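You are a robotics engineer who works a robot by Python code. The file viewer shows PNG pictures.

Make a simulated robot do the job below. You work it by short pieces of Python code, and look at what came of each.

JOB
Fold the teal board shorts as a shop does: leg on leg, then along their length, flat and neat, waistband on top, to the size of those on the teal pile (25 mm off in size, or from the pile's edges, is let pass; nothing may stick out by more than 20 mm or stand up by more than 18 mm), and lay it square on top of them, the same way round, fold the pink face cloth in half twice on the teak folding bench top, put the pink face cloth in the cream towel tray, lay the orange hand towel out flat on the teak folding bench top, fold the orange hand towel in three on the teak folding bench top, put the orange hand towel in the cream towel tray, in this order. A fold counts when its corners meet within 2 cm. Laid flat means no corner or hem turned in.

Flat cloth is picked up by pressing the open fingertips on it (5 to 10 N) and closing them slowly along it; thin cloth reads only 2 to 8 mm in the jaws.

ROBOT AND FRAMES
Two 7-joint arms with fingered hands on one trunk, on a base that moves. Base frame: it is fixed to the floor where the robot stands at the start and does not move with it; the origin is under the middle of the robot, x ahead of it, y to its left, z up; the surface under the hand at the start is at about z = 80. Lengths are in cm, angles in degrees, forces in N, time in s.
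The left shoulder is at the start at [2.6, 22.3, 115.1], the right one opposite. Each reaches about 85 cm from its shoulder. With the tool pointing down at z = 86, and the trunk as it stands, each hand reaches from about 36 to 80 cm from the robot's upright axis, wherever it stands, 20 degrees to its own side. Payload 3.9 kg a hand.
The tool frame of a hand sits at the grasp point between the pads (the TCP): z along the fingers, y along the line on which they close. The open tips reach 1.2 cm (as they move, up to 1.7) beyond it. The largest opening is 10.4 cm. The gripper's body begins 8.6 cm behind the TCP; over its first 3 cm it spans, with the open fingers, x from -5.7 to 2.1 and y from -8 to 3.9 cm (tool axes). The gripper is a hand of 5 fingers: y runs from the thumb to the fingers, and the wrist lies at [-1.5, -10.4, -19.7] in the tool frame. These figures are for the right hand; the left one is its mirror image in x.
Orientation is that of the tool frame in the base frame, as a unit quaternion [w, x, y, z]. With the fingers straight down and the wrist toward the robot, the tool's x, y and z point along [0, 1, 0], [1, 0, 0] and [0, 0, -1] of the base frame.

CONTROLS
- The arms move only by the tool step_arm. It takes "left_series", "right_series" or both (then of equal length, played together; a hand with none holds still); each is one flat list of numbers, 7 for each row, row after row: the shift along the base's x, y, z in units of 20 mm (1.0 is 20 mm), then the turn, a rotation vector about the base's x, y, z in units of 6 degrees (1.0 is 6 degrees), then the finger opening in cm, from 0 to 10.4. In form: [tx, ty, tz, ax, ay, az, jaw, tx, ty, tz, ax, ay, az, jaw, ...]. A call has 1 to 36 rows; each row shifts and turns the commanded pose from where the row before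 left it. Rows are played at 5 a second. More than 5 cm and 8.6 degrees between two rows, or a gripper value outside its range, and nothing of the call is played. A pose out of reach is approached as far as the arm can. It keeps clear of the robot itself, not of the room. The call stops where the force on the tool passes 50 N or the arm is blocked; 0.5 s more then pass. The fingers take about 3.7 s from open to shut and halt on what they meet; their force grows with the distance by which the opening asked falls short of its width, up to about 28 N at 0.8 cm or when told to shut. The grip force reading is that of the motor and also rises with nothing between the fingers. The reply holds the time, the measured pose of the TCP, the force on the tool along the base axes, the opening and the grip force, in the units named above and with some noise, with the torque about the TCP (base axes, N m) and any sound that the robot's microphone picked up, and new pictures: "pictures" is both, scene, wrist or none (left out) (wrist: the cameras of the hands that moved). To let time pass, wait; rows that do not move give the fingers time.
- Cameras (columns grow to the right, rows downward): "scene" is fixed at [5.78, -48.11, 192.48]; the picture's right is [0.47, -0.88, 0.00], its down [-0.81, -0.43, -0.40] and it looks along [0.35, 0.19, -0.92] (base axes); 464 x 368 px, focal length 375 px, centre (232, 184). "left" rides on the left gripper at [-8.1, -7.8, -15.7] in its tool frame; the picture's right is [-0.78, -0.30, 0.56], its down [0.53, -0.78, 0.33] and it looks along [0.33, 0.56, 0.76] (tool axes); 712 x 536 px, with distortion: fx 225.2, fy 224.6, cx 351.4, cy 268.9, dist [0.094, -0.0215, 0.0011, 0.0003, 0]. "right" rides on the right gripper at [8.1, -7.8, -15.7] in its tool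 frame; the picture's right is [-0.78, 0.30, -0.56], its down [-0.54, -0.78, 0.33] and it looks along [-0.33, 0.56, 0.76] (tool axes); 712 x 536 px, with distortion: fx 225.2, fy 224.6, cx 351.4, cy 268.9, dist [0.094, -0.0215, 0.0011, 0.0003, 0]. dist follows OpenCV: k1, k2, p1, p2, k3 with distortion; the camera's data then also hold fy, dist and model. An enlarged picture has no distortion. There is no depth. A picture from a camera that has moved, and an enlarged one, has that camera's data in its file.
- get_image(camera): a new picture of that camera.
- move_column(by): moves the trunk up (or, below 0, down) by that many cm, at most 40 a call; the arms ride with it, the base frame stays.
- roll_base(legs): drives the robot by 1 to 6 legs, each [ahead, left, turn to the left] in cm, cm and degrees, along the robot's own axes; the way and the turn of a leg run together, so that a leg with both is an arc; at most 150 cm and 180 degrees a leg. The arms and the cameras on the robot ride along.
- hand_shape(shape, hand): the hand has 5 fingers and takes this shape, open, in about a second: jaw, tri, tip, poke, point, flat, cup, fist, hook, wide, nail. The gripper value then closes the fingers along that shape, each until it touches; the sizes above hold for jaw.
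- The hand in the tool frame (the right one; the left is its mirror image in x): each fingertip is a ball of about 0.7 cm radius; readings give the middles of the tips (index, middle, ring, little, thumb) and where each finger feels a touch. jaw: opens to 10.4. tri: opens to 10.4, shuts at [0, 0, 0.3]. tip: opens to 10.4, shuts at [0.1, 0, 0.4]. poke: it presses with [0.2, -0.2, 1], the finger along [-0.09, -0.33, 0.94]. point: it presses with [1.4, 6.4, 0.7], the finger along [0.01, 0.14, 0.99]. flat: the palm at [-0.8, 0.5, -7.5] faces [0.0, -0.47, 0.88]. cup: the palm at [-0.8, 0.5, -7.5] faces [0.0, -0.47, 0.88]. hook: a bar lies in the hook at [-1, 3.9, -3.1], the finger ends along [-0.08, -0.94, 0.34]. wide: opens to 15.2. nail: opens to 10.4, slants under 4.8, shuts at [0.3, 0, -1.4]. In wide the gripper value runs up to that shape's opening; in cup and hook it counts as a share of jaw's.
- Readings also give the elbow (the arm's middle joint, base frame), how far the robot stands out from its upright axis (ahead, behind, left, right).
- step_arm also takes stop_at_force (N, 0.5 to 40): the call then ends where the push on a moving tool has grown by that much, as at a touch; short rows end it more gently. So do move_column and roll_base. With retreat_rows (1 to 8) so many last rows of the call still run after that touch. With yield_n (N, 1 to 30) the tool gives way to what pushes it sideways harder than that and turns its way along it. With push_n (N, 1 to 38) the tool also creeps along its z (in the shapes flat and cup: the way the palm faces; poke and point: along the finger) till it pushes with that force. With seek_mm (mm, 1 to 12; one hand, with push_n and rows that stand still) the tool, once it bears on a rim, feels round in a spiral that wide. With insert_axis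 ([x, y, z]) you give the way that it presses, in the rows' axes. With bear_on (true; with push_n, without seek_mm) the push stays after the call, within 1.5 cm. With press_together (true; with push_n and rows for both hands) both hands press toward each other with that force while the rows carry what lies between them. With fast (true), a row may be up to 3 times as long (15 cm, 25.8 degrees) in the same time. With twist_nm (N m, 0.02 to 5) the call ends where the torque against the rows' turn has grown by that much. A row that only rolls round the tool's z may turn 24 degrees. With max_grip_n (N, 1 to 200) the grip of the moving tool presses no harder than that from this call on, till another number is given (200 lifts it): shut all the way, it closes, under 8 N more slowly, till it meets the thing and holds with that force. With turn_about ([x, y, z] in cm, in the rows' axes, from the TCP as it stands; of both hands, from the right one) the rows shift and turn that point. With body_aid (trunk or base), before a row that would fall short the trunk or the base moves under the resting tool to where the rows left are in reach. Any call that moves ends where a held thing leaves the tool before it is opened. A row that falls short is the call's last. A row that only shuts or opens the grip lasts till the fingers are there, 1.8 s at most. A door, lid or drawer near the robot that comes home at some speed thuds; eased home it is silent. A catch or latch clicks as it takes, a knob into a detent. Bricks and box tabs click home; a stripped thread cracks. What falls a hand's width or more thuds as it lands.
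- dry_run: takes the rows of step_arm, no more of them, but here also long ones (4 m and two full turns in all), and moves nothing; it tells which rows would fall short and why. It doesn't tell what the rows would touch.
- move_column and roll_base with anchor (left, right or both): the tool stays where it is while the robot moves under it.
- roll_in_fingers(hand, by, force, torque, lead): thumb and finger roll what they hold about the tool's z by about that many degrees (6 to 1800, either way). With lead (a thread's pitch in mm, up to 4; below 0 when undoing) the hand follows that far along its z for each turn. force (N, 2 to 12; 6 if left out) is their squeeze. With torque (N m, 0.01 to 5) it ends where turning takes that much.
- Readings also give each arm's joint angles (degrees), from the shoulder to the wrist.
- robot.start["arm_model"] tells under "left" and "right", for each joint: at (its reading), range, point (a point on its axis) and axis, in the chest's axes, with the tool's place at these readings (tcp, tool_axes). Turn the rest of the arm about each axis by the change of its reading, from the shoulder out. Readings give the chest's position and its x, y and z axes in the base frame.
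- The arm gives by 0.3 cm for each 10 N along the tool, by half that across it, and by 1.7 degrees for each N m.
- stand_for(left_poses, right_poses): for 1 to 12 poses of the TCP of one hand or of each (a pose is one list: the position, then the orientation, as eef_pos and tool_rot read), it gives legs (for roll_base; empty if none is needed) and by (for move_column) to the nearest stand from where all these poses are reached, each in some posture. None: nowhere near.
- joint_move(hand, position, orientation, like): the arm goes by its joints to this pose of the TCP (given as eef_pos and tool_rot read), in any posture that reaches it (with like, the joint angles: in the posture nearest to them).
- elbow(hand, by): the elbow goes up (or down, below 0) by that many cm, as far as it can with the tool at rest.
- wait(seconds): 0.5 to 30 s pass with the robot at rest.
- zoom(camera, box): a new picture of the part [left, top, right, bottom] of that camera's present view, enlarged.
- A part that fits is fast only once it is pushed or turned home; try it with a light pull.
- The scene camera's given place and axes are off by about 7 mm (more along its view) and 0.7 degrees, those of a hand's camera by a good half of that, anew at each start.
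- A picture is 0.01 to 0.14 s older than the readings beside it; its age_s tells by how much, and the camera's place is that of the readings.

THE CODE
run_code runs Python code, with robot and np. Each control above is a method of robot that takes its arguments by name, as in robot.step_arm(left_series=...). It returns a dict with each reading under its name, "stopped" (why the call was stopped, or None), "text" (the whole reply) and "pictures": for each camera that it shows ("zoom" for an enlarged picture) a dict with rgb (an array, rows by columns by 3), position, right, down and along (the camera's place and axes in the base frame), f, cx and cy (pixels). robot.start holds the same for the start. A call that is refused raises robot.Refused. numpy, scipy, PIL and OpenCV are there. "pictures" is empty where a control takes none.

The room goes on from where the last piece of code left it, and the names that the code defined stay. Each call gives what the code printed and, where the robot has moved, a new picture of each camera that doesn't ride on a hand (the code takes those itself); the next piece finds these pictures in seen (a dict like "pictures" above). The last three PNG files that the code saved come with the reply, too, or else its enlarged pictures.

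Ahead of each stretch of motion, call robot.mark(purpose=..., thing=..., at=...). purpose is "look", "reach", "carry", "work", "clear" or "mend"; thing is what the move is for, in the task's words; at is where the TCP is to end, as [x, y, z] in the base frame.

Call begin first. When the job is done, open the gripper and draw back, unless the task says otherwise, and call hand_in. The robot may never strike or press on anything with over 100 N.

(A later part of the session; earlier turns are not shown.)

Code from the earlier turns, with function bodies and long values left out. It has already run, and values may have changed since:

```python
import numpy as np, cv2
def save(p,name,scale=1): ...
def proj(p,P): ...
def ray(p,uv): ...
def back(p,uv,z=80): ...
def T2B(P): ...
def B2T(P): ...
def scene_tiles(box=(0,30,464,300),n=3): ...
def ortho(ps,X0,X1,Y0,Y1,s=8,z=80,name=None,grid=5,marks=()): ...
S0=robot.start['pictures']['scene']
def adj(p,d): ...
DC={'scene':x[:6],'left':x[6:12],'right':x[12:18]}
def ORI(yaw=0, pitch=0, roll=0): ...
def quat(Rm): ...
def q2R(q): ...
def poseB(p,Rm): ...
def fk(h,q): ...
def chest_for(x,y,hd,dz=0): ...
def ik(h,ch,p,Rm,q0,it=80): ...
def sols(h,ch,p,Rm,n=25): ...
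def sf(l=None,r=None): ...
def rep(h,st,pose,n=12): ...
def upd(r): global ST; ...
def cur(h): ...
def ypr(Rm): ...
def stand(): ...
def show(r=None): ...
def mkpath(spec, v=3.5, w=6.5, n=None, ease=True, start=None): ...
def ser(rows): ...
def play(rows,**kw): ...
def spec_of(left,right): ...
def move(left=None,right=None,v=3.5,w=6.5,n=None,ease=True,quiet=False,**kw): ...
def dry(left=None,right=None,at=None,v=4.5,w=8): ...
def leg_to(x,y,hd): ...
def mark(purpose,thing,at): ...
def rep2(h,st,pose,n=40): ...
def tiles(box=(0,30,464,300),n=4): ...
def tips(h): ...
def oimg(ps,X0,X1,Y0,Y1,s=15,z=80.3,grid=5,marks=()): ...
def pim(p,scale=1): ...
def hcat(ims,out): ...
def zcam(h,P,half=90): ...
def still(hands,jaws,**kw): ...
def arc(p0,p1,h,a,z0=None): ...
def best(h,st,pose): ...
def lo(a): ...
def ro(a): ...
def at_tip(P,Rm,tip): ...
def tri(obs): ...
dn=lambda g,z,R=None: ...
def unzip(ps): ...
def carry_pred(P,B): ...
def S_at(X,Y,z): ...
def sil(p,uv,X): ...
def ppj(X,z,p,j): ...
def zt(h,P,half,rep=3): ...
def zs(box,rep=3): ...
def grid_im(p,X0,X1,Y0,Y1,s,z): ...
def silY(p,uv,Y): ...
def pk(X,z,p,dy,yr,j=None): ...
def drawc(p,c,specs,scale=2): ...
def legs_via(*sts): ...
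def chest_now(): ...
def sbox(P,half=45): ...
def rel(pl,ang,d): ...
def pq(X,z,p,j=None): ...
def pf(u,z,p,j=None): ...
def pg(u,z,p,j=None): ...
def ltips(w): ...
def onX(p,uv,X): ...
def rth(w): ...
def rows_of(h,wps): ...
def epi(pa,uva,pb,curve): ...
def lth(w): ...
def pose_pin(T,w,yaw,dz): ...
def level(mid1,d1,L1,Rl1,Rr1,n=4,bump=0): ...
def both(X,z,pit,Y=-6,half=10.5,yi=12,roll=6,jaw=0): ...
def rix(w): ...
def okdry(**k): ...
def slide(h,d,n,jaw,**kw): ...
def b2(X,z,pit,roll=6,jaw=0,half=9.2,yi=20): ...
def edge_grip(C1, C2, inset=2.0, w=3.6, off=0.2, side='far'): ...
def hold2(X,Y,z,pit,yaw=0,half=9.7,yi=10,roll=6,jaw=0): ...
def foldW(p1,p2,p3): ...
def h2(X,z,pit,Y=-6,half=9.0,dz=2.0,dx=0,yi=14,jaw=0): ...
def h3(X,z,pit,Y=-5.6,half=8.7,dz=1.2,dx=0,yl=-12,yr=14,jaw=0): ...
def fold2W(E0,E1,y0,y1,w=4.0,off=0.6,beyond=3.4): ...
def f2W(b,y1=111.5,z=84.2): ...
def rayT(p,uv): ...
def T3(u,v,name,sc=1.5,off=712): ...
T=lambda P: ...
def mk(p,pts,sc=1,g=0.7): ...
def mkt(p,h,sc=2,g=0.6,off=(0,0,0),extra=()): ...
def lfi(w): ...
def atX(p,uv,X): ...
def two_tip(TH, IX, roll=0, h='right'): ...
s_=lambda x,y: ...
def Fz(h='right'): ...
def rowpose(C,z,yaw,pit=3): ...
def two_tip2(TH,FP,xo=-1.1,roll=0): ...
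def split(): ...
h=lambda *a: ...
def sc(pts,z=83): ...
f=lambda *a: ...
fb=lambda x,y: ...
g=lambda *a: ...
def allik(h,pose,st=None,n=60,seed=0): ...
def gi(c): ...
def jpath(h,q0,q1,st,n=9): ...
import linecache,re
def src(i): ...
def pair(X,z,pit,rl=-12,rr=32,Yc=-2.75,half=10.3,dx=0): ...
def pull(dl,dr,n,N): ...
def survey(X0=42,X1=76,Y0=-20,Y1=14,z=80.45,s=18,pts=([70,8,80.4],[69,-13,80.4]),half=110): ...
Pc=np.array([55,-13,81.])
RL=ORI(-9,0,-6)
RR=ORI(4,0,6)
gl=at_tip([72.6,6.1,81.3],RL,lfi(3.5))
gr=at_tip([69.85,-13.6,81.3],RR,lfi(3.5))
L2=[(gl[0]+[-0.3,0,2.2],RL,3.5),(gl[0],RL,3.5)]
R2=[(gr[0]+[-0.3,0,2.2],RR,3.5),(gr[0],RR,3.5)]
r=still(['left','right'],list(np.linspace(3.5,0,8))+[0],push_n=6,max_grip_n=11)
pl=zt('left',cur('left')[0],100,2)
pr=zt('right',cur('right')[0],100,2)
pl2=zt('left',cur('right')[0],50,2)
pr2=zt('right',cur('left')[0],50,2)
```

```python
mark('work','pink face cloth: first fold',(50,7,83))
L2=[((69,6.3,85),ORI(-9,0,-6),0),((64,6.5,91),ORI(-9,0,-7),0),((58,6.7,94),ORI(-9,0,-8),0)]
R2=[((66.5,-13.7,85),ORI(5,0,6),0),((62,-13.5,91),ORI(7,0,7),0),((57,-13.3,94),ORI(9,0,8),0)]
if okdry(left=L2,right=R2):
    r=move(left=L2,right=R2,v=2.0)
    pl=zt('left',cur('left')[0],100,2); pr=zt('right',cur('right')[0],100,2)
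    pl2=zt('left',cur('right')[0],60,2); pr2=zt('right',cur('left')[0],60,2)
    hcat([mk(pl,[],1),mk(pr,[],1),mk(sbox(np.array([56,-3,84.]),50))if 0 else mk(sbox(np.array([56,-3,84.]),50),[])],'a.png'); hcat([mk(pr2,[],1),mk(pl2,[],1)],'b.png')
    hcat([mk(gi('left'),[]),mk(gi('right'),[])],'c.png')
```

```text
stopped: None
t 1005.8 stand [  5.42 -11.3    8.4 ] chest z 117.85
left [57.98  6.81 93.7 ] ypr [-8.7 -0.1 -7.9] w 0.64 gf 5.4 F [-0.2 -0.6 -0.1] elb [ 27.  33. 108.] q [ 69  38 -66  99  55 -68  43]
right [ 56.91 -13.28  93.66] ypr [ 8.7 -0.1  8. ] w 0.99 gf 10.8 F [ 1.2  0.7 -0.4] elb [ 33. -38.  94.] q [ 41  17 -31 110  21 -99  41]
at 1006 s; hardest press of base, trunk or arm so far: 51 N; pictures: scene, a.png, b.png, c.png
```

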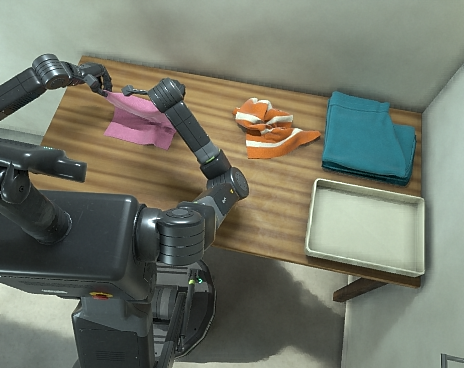

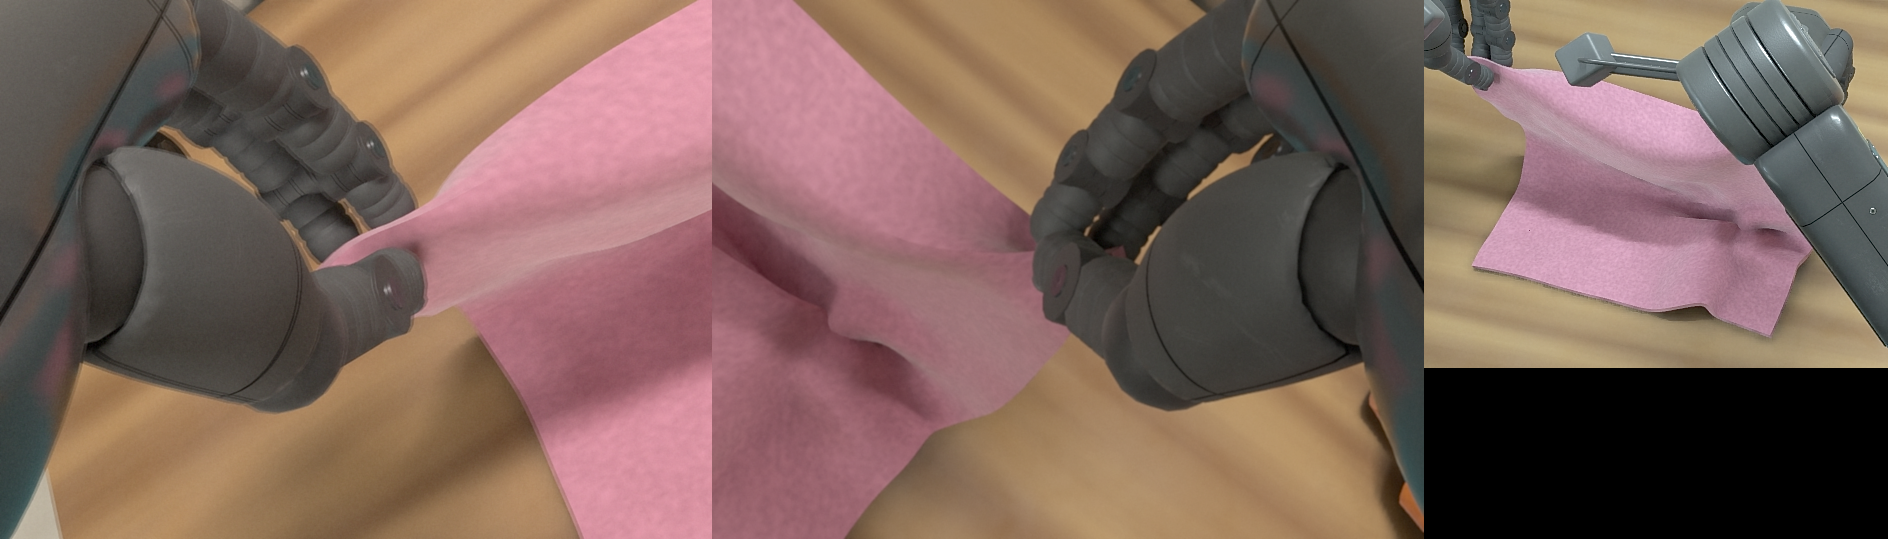

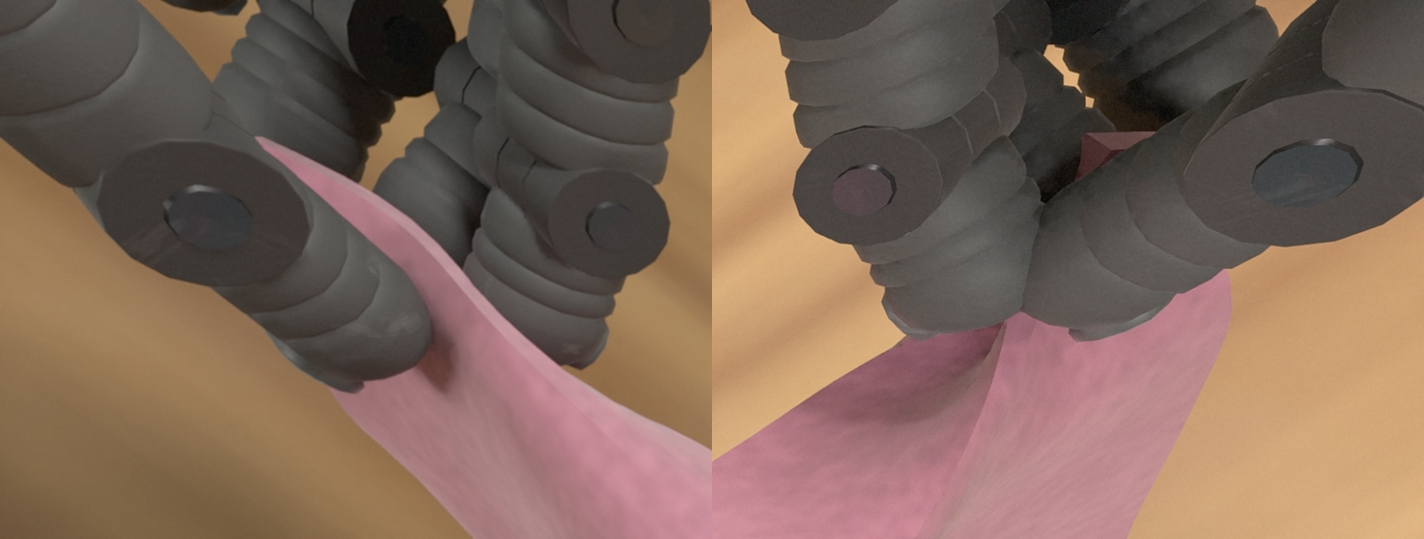

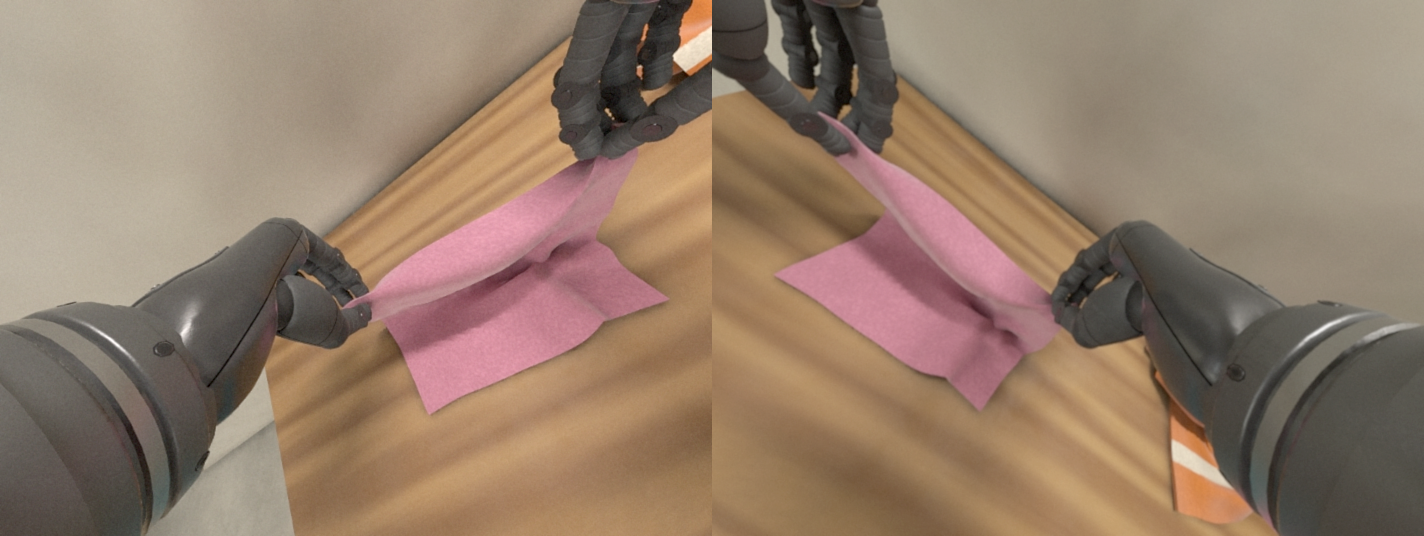

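```python
for pit in (30,40,50):
    L2=[((56,6.8,93),ORI(-12,pit,-8),0),((51,7,87),ORI(-12,pit,-8),0),((50,7,83),ORI(-12,pit,-8),0)]
    R2=[((55,-13.3,93),ORI(12,pit,8),0),((51,-13.3,87),ORI(12,pit,8),0),((50,-13.3,83),ORI(12,pit,8),0)]
    print(pit,okdry(left=L2,right=R2), okdry(left=L2,right=R2,at=(-4,-12.7,8.4)))
pl=gi('left'); pr=gi('right'); pl=adj(pl,DC['left']); pr=adj(pr,DC['right'])
print('AL',B2T(back(pl,(430,414),80.2)),B2T(back(pr,(63,275),80.4)))
print('BL',B2T(back(pl,(668,299),80.4)),B2T(back(pr,(269,410),80.2)))
```

```text
30 True True
40 True True
50 True True
AL [[49.69  8.52 80.2 ]] [[49.9   8.72 80.4 ]]
BL [[ 48.56 -14.53  80.4 ]] [[ 48.8  -14.35  80.2 ]]
at 1006 s; hardest press of base, trunk or arm so far: 51 N; pictures: scene
```

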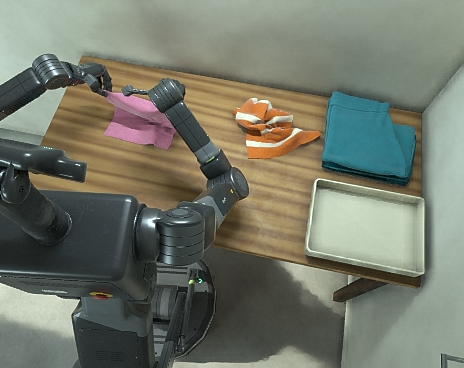

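```python
L2=[((56.5,6.9,93.2),ORI(-11,25,-8),0),((54,7.0,91),ORI(-12,46,-8),0)]
R2=[((55.5,-13.3,93.2),ORI(11,25,8),0),((53,-13.3,91),ORI(12,46,8),0)]
r=move(left=L2,right=R2,v=2.0,w=5.5)
pl=zt('left',cur('left')[0],100,2); pr=zt('right',cur('right')[0],100,2)
pl2=zt('left',cur('right')[0],60,2); pr2=zt('right',cur('left')[0],60,2)
hcat([mk(gi('left'),[]),mk(gi('right'),[]),mk(sbox(np.array([56,-3,84.]),50),[])],'a.png'); hcat([mk(pr2,[],1),mk(pl2,[],1)],'b.png')
```

```text
stopped: None
t 1009.3 stand [  5.42 -11.3    8.4 ] chest z 117.8
left [54.05  6.95 91.02] ypr [-12.3  45.8  -7.6] w 0.42 gf 5.5 F [-0.2 -0.5 -0.2] elb [11. 35. 96.] q [ 24  46 -47 116 -18 -27  71]
right [ 53.   -13.31  91.05] ypr [11.9 45.6  8.1] w 0.86 gf 10.7 F [ 1.   0.6 -0.2] elb [ 16. -45.  88.] q [  6  25 -37 126 -32 -46  57]
at 1009 s; hardest press of base, trunk or arm so far: 51 N; pictures: scene, a.png, b.png
```

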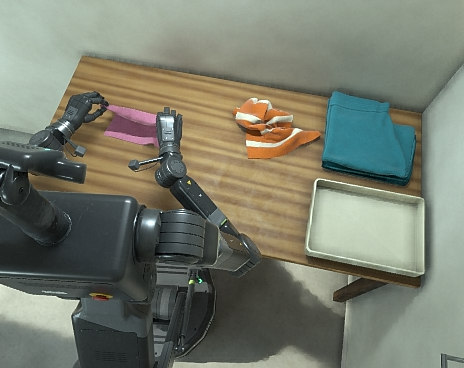

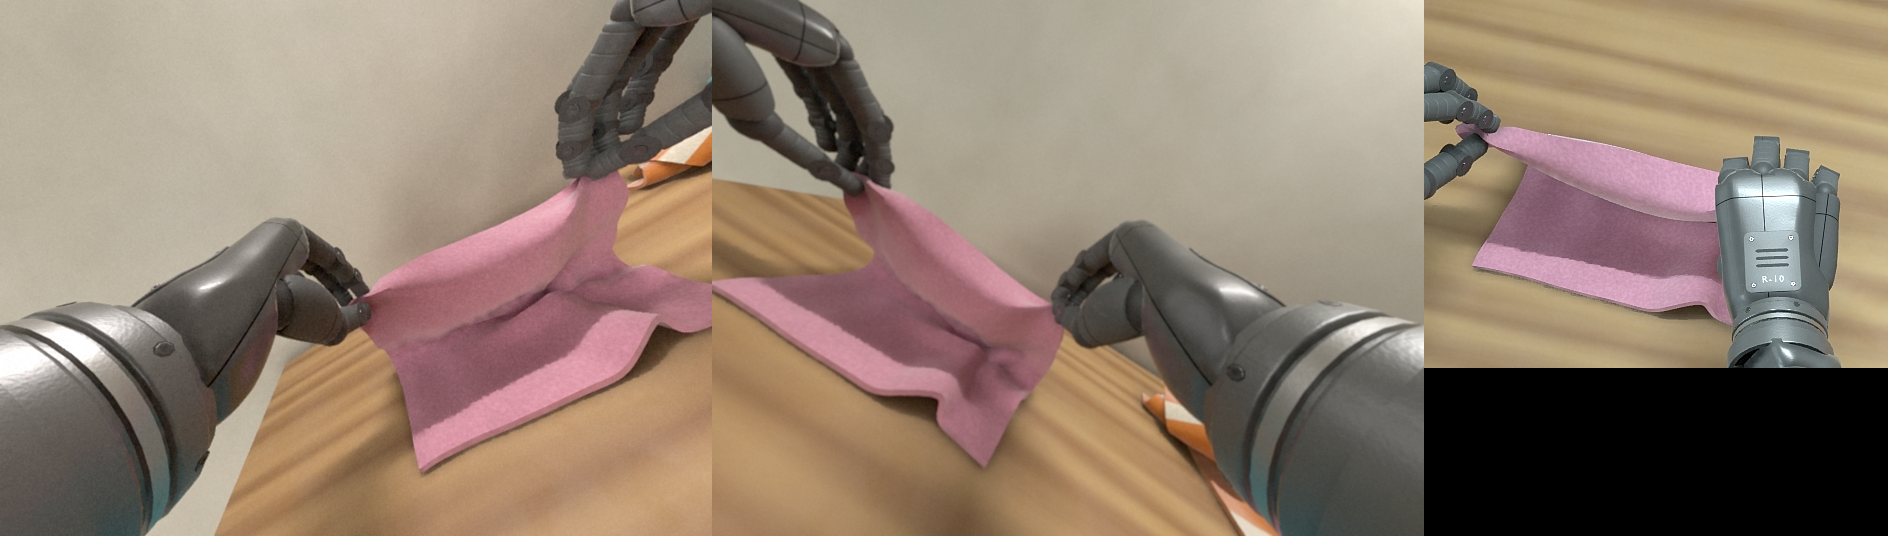

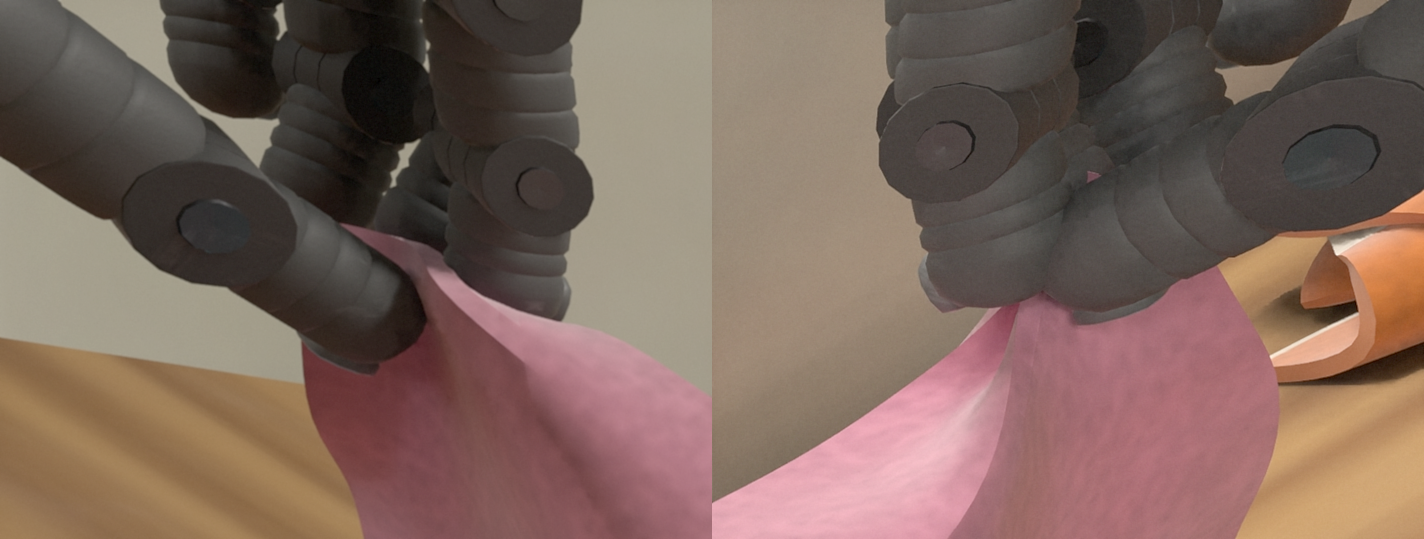

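```python
r=upd(robot.elbow(hand='right',by=12))
L2=[((52.4,7.3,86.8),ORI(-12,50,-8),0)]
R2=[((51.4,-13.4,86.8),ORI(12,50,8),0)]
if okdry(left=L2,right=R2):
    r=move(left=L2,right=R2,v=1.2,w=5.5)
    pl=adj(gi('left'),DC['left']); pr=adj(gi('right'),DC['right'])
    pl2=zt('left',np.array([52,-11,84]),100,2); pr2=zt('right',np.array([53,5,84]),100,2)
    hcat([mk(pl,[]),mk(pr,[]),mk(sbox(np.array([54,-3,84.]),45),[])],'a.png'); hcat([mk(pr2,[],1),mk(pl2,[],1)],'b.png')
```

```text
stopped: None
t 1012.7 stand [  5.42 -11.3    8.4 ] chest z 117.85
left [52.37  7.3  86.81] ypr [-12.2  49.9  -7.8] w 0.42 gf 4.2 F [-0.1 -0.6 -0.2] elb [ 6. 31. 92.] q [  8  38 -35 112 -34 -14  74]
right [ 51.35 -13.34  86.79] ypr [11.9 49.9  8.1] w 0.86 gf 10.8 F [1.1 1.  0.3] elb [ 28. -52.  97.] q [ 37  43 -85 120 -51 -68 103]
at 1013 s; hardest press of base, trunk or arm so far: 51 N; pictures: scene, a.png, b.png
```

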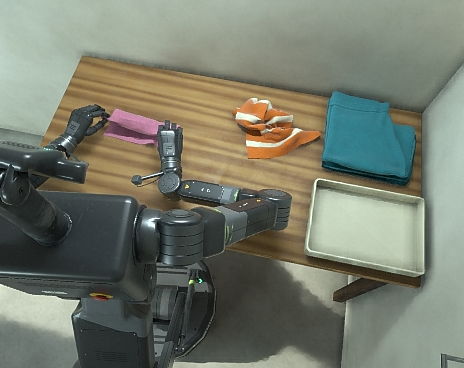

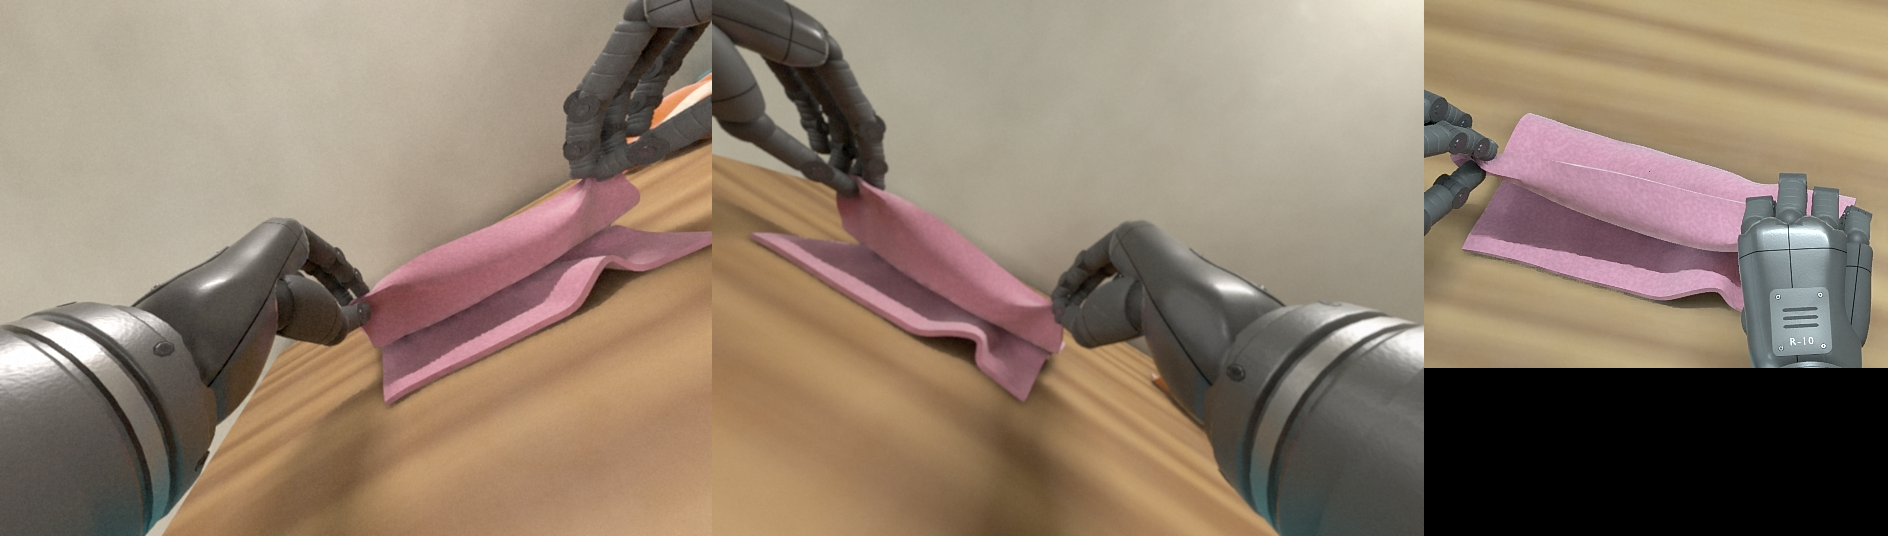

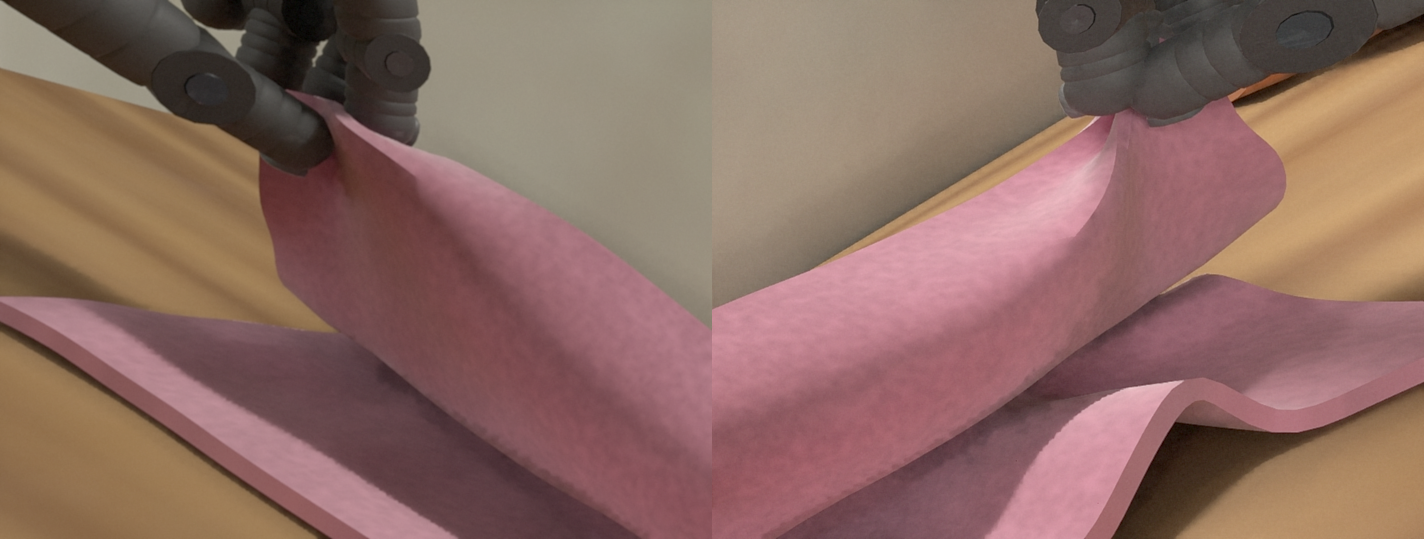

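```python
print('AL',tri([(pl,(385,399)),(pr,(41,236))]))
u=proj(S0,T2B(np.array([54,-3,81.]))); zz=zs([int(u[0]-48),int(u[1]-38),int(u[0]+48),int(u[1]+38)],4)
qa=zt('left',np.array([48.5,-14,80.4]),45,2); qb=zt('right',np.array([48.5,-14,80.4]),60,2)
hcat([oimg([zz],44,68,-19,14,s=20,z=80.45),mk(qa,[],0.85),mk(qb,[],0.85)],'a.png')
```

```text
AL (array([49.75,  8.49, 80.69]), [0.5, 0.5])
at 1013 s; hardest press of base, trunk or arm so far: 51 N; pictures: a.png
```

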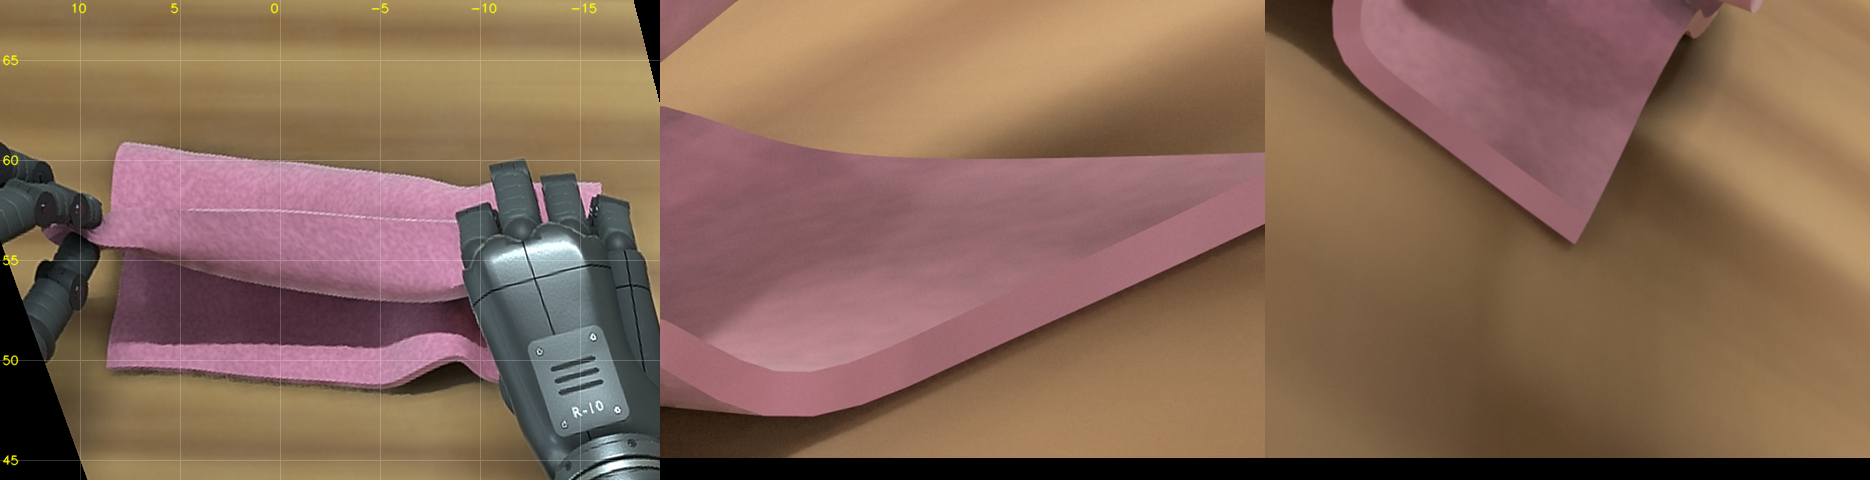

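```python
print('BL',B2T(back(qb,np.array((312,243))/0.85,80.05)))
RL=ORI(-12,48,-8); RR=ORI(12,48,8)
L2=[((56.5,7.1,89.6),RL,0),((62.3,6.8,90.9),RL,0)]
R2=[((55,-13.5,89),RR,0),((60.2,-13.8,89.9),RR,0)]
if okdry(left=L2,right=R2):
    r=move(left=L2,right=R2,v=1.6,w=5.5)
    pl=adj(gi('left'),DC['left']); pr=adj(gi('right'),DC['right'])
    hcat([mk(pl,[]),mk(pr,[]),mk(sbox(np.array([56,-3,84.]),45),[])],'a.png')
```

```text
BL [[ 48.96 -14.34  80.05]]
stopped: None
t 1015.6 stand [  5.42 -11.3    8.4 ] chest z 117.79
left [62.22  6.84 90.93] ypr [-12.1  48.4  -8. ] w 0.42 gf 5.1 F [-0.5 -0.9 -0.3] elb [17. 32. 96.] q [ 34  38 -50 100 -19 -19  72]
right [ 60.19 -13.83  89.91] ypr [12.  48.1  8.1] w 0.86 gf 10.5 F [ 1.   1.2 -0.1] elb [ 32. -51. 100.] q [ 48  43 -81 112 -37 -58 102]
at 1016 s; hardest press of base, trunk or arm so far: 51 N; pictures: scene, a.png
```

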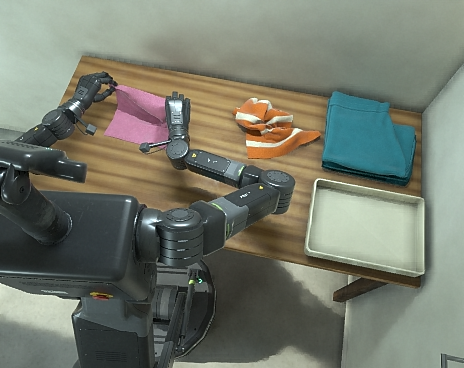

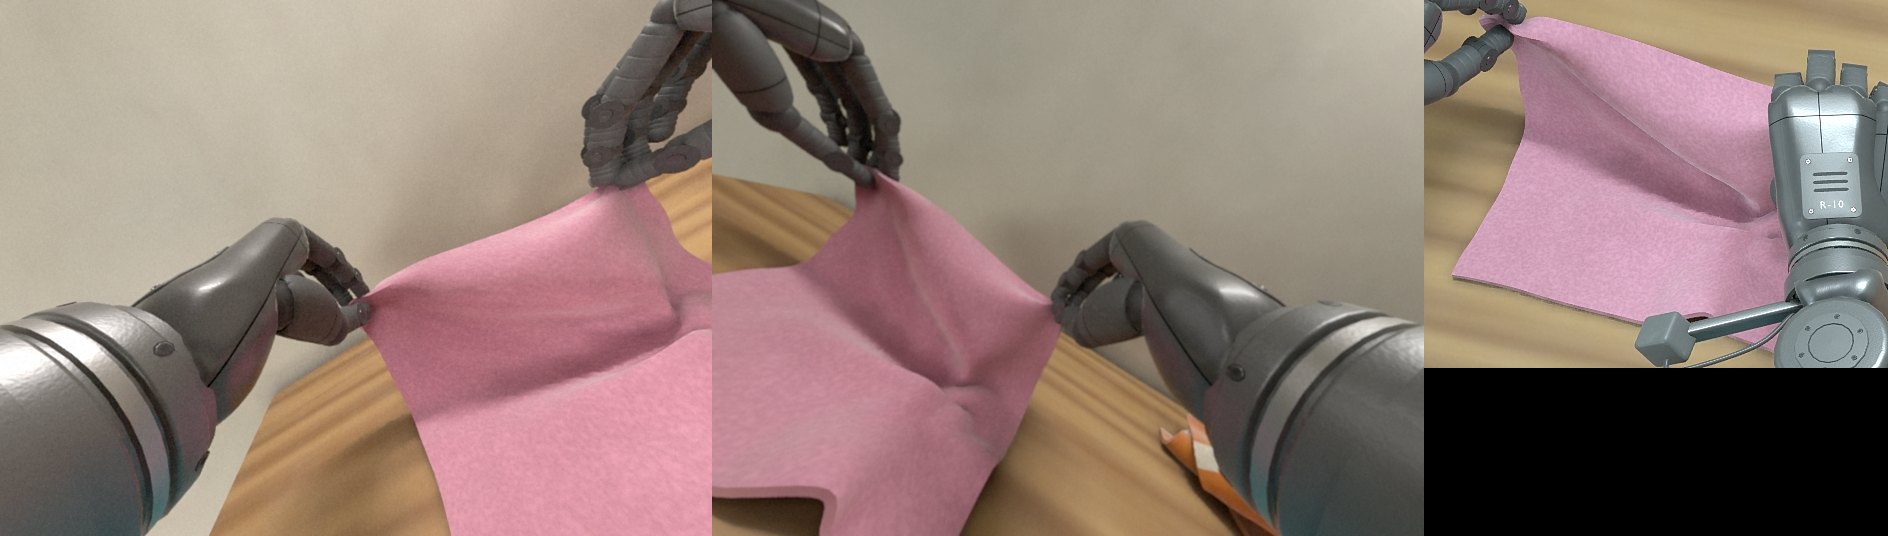

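```python
L2=[((63,6.8,88.6),RL,0),((59,7.0,88.4),RL,0),((54.8,7.2,86.2),RL,0)]
R2=[((60.8,-13.8,87.6),RR,0),((57.2,-13.7,87.6),RR,0),((53.6,-13.5,85.9),RR,0)]
if okdry(left=L2,right=R2):
    r=move(left=L2,right=R2,v=1.3,w=5.5)
    pl=adj(gi('left'),DC['left']); pr=adj(gi('right'),DC['right'])
    u=proj(S0,T2B(np.array([55,-3,81.]))); zz=zs([int(u[0]-48),int(u[1]-38),int(u[0]+48),int(u[1]+38)],4)
    hcat([mk(pl,[],0.85),mk(pr,[],0.85),oimg([zz],44,68,-19,14,s=20,z=80.45)],'a.png')
```

```text
stopped: None
t 1019.0 stand [  5.42 -11.3    8.4 ] chest z 117.78
left [54.84  7.19 86.18] ypr [-11.8  47.9  -8.4] w 0.42 gf 5.1 F [-0.2 -0.5  0.2] elb [ 9. 31. 92.] q [ 15  39 -40 107 -30 -16  74]
right [ 53.68 -13.49  85.89] ypr [12.  48.1  8.1] w 0.86 gf 11.1 F [ 1.2  0.8 -0.2] elb [ 29. -51.  97.] q [ 39  43 -84 116 -47 -65 104]
at 1019 s; hardest press of base, trunk or arm so far: 51 N; pictures: scene, a.png
```

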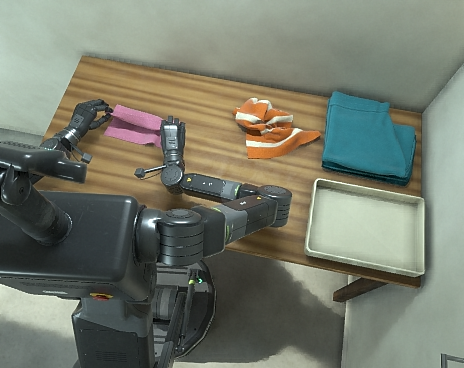

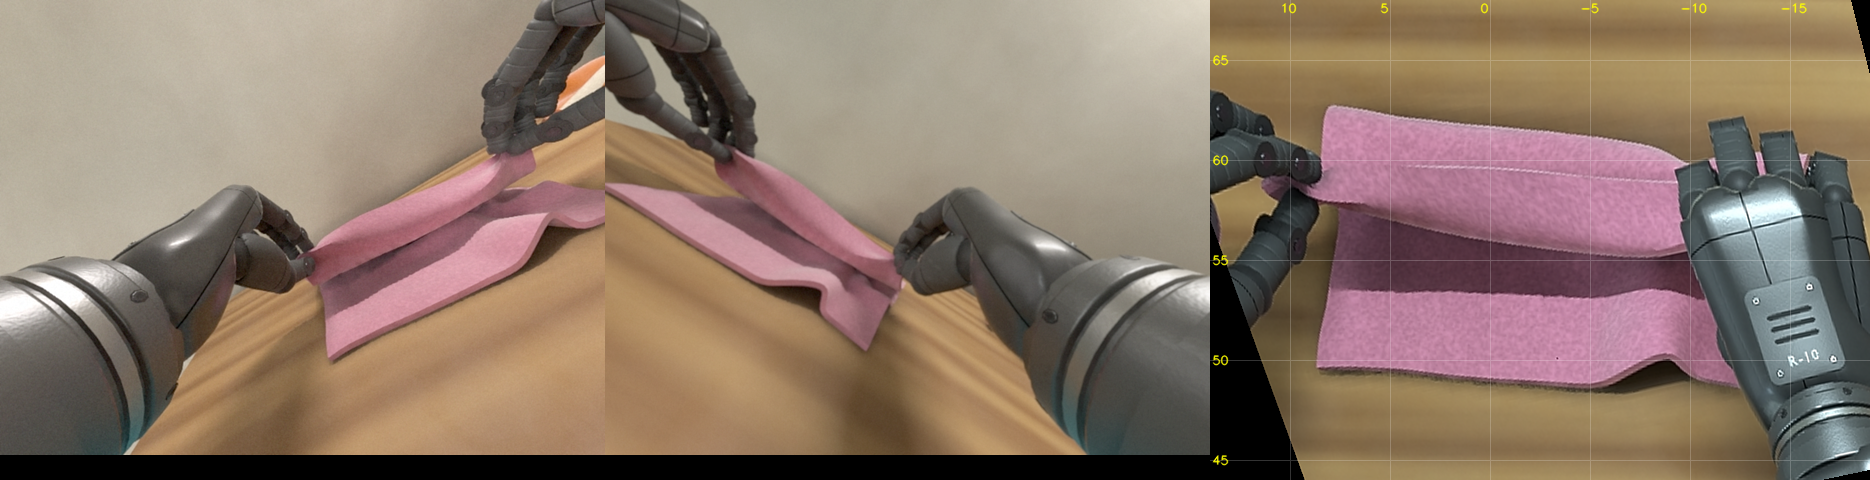

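```python
RL=ORI(-12,38,-7); RR=ORI(12,38,7)
L2=[((53.2,7.1,84.6),ORI(-12,44,-8),0),((52.3,7.1,83.1),RL,0)]
R2=[((52.3,-13.3,84.7),ORI(12,44,8),0),((51.4,-13.2,83.4),RR,0)]
if okdry(left=L2,right=R2):
    r=move(left=L2,right=R2,v=0.9,w=4)
    qa=zt('left',np.array([52,4,82]),130,2); qb=zt('right',np.array([51,-11,82]),130,2)
    u=proj(S0,T2B(np.array([55,-3,81.]))); zz=zs([int(u[0]-48),int(u[1]-38),int(u[0]+48),int(u[1]+38)],4)
    hcat([mk(qa,[],0.85),mk(qb,[],0.85),oimg([zz],44,68,-19,14,s=20,z=80.9)],'a.png')
    qa=zt('right',np.array([52,6,82]),60,2); qb=zt('left',np.array([51,-12,82]),60,2); hcat([mk(qa,[]),mk(qb,[])],'b.png')
```

```text
stopped: None
t 1020.6 stand [  5.42 -11.3    8.4 ] chest z 117.82
left [52.29  7.13 83.11] ypr [-11.9  37.7  -6.7] w 0.38 gf 5.4 F [ 0.1 -0.4  0. ] elb [10. 34. 95.] q [ 21  45 -50 111 -19 -27  70]
right [ 51.34 -13.21  83.48] ypr [12.3 37.9  6.7] w 0.86 gf 10.8 F [1.1 1.  0.2] elb [ 29. -51.  97.] q [ 40  42 -84 119 -35 -68  97]
at 1021 s; hardest press of base, trunk or arm so far: 51 N; pictures: scene, a.png, b.png
```

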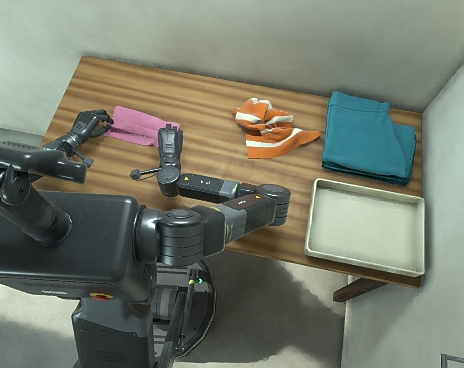

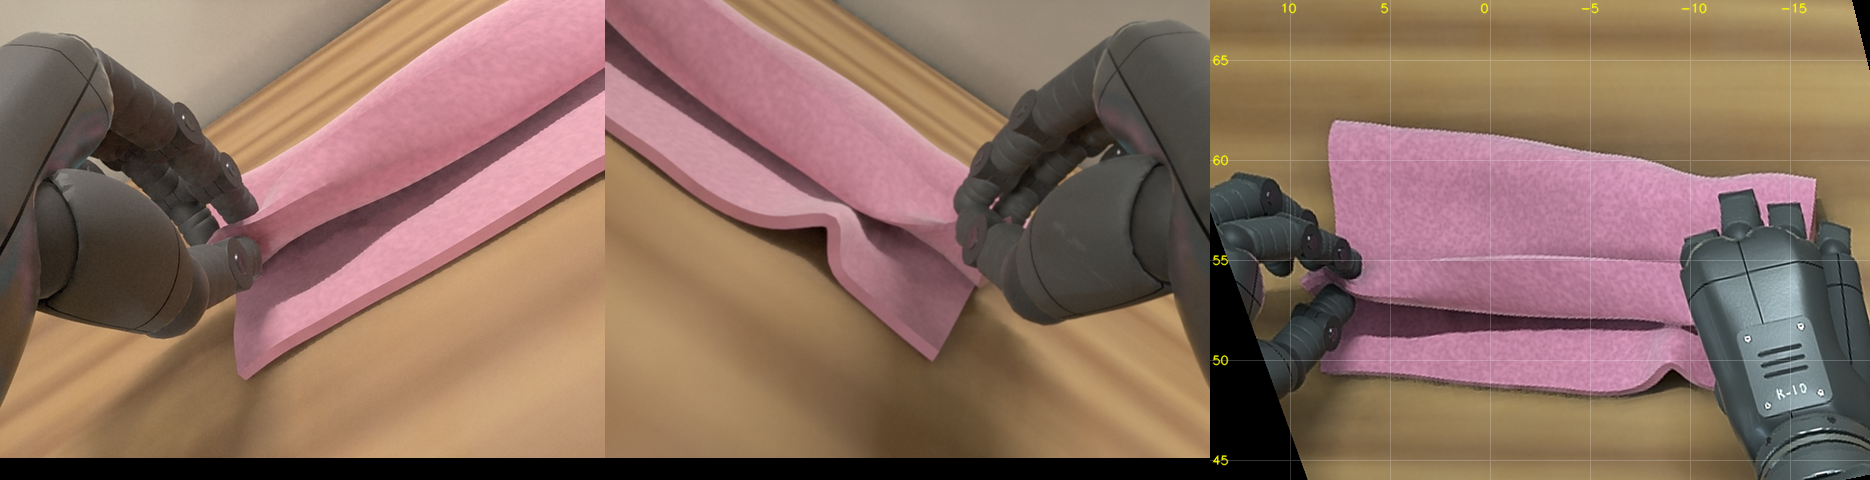

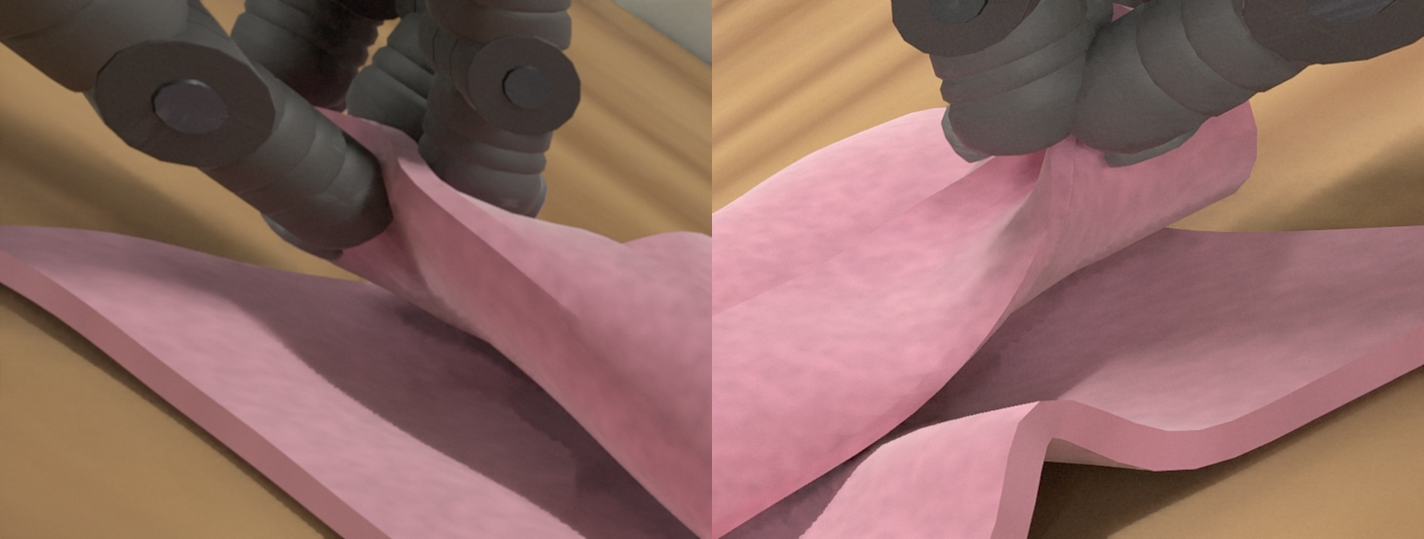

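```python
mark('clear','pink face cloth',(54,7,84))
tl=tips('left')[4]; tr=tips('right')[4]; print(tl,tr)
L2=[(*at_tip(tl+[0,0,0],ORI(-12,34,-7),lth(1.8)),1.8),(*at_tip(tl+[-0.3,0,0],ORI(-12,24,-7),lth(4.2)),4.2)]
R2=[(*at_tip(tr+[0,0,0],ORI(12,34,7),rth(2.2)),2.2),(*at_tip(tr+[-0.3,0,0],ORI(12,24,7),rth(4.2)),4.2)]
r=move(left=L2,right=R2,n=9,ease=False)
qa=zt('left',np.array([52,4,82]),130,2); qb=zt('right',np.array([51,-11,82]),130,2)
u=proj(S0,T2B(np.array([55,-3,81.]))); zz=zs([int(u[0]-48),int(u[1]-38),int(u[0]+48),int(u[1]+38)],4)
hcat([mk(qa,[],0.85),mk(qb,[],0.85),oimg([zz],44,68,-19,14,s=20,z=80.9)],'a.png')
qa=zt('right',np.array([52,6,82]),70,2); qb=zt('left',np.array([51,-12,82]),70,2); hcat([mk(qa,[]),mk(qb,[])],'b.png')
print(tips('left').round(1),tips('right').round(1))
```

```text
[51.88  7.11 82.48] [ 51.16 -13.22  83.56]
stopped: None
t 1023.0 stand [  5.42 -11.3    8.4 ] chest z 117.82
left [54.09  6.63 83.84] ypr [-12.   24.1  -7.1] w 3.9 gf 0.1 F [ 0.1 -0.2 -0.1] elb [ 17.  36. 100.] q [ 41  47 -65 110   9 -39  61]
right [ 53.34 -12.64  84.92] ypr [12.1 23.9  7.1] w 4.22 gf 0.0 F [ 1.4  0.8 -0.2] elb [ 33. -50. 100.] q [ 50  41 -81 120  -6 -69  87]
[[56.6  5.4 84.7]
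 [57.   7.1 84.5]
 [57.3  8.7 84.7]
 [57.5 10.5 85.7]
 [51.7  7.2 82.4]] [[ 55.9 -11.5  85.8]
 [ 56.2 -13.1  85.6]
 [ 56.7 -14.8  85.7]
 [ 56.8 -16.4  86.8]
 [ 50.8 -13.1  83.4]]
at 1023 s; hardest press of base, trunk or arm so far: 51 N; pictures: scene, a.png, b.png
```

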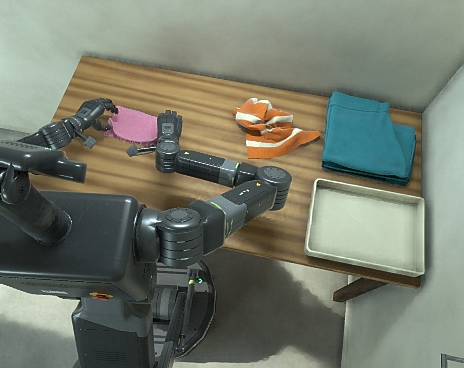

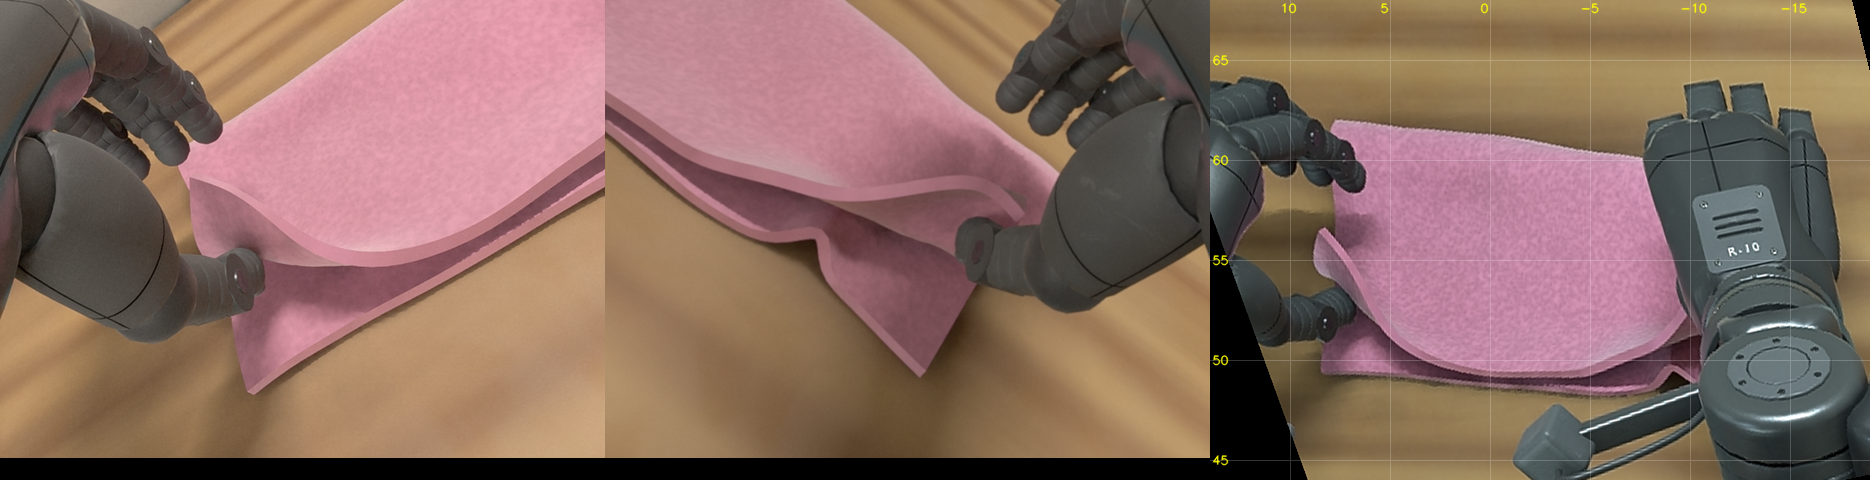

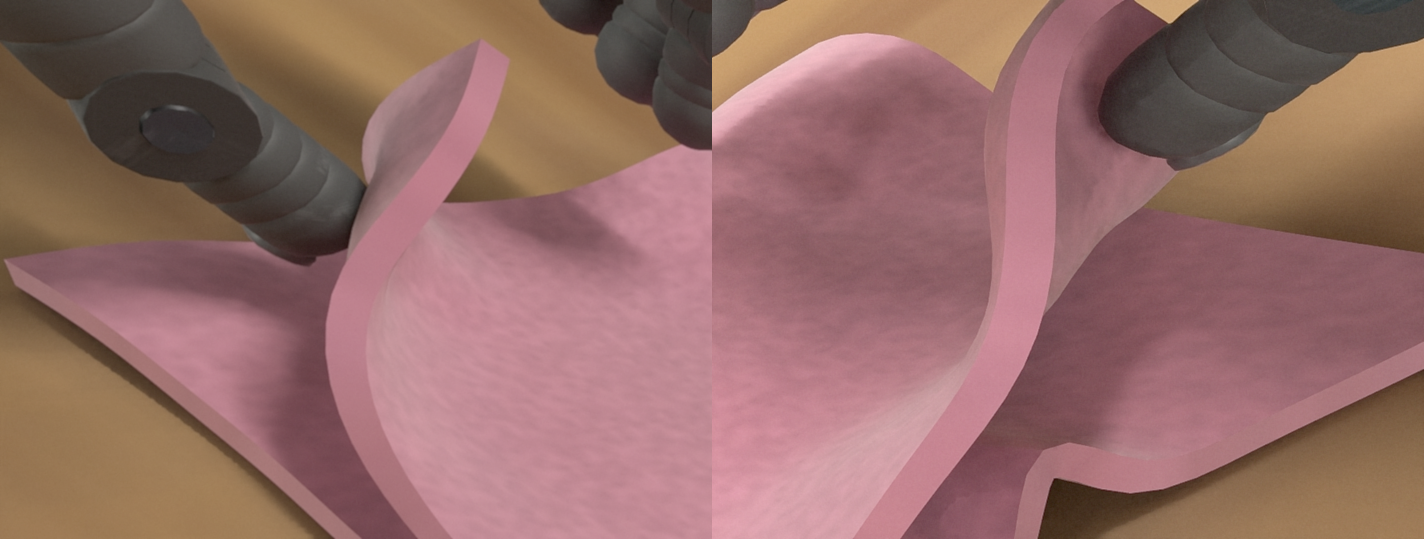

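```python
pl_,Rl_=cur('left'); pr_,Rr_=cur('right')
L2=[(pl_+[-2.5,0.2,0.1],ORI(-12,22,-7),4.4),(pl_+[-5.5,0.8,1.2],ORI(-12,18,-7),4.6),(pl_+[-6,6,8],ORI(-25,14,-5),4.6)]
R2=[(pr_+[-2.5,-0.2,-0.1],ORI(12,22,7),4.4),(pr_+[-5.5,-0.8,0.8],ORI(12,18,7),4.6),(pr_+[-6,-7,7],ORI(35,14,5),4.6)]
if okdry(left=L2,right=R2):
    move(left=L2[:2],right=R2[:2],v=1.2,quiet=True)
    r=move(left=L2[2:],right=R2[2:],v=2.6)
    zz,PL,PR=survey(44,66,-20,14,z=80.8,pts=([52,6,80.8],[52,-12,80.8]),half=100)
    hcat([mk(PL[0],[],0.66),mk(PL[1],[],0.66),mk(PR[0],[],0.66),mk(PR[1],[],0.66)],'b.png')
```

```text
stopped: None
t 1026.4 stand [  5.42 -11.3    8.4 ] chest z 117.83
left [48.07 12.64 91.85] ypr [-25.3  13.9  -5.1] w 4.38 gf 0.1 F [-0.1 -0.2 -0.3] elb [ 13.  42. 111.] q [ 62  66 -73 120  56 -38  30]
right [ 47.33 -19.6   91.9 ] ypr [35.  14.   4.9] w 4.51 gf 0.2 F [1.5 1.  0.1] elb [ 28. -60. 111.] q [ 63  65 -79 135  32 -49  59]
at 1026 s; hardest press of base, trunk or arm so far: 51 N; pictures: scene, a.png, b.png
```

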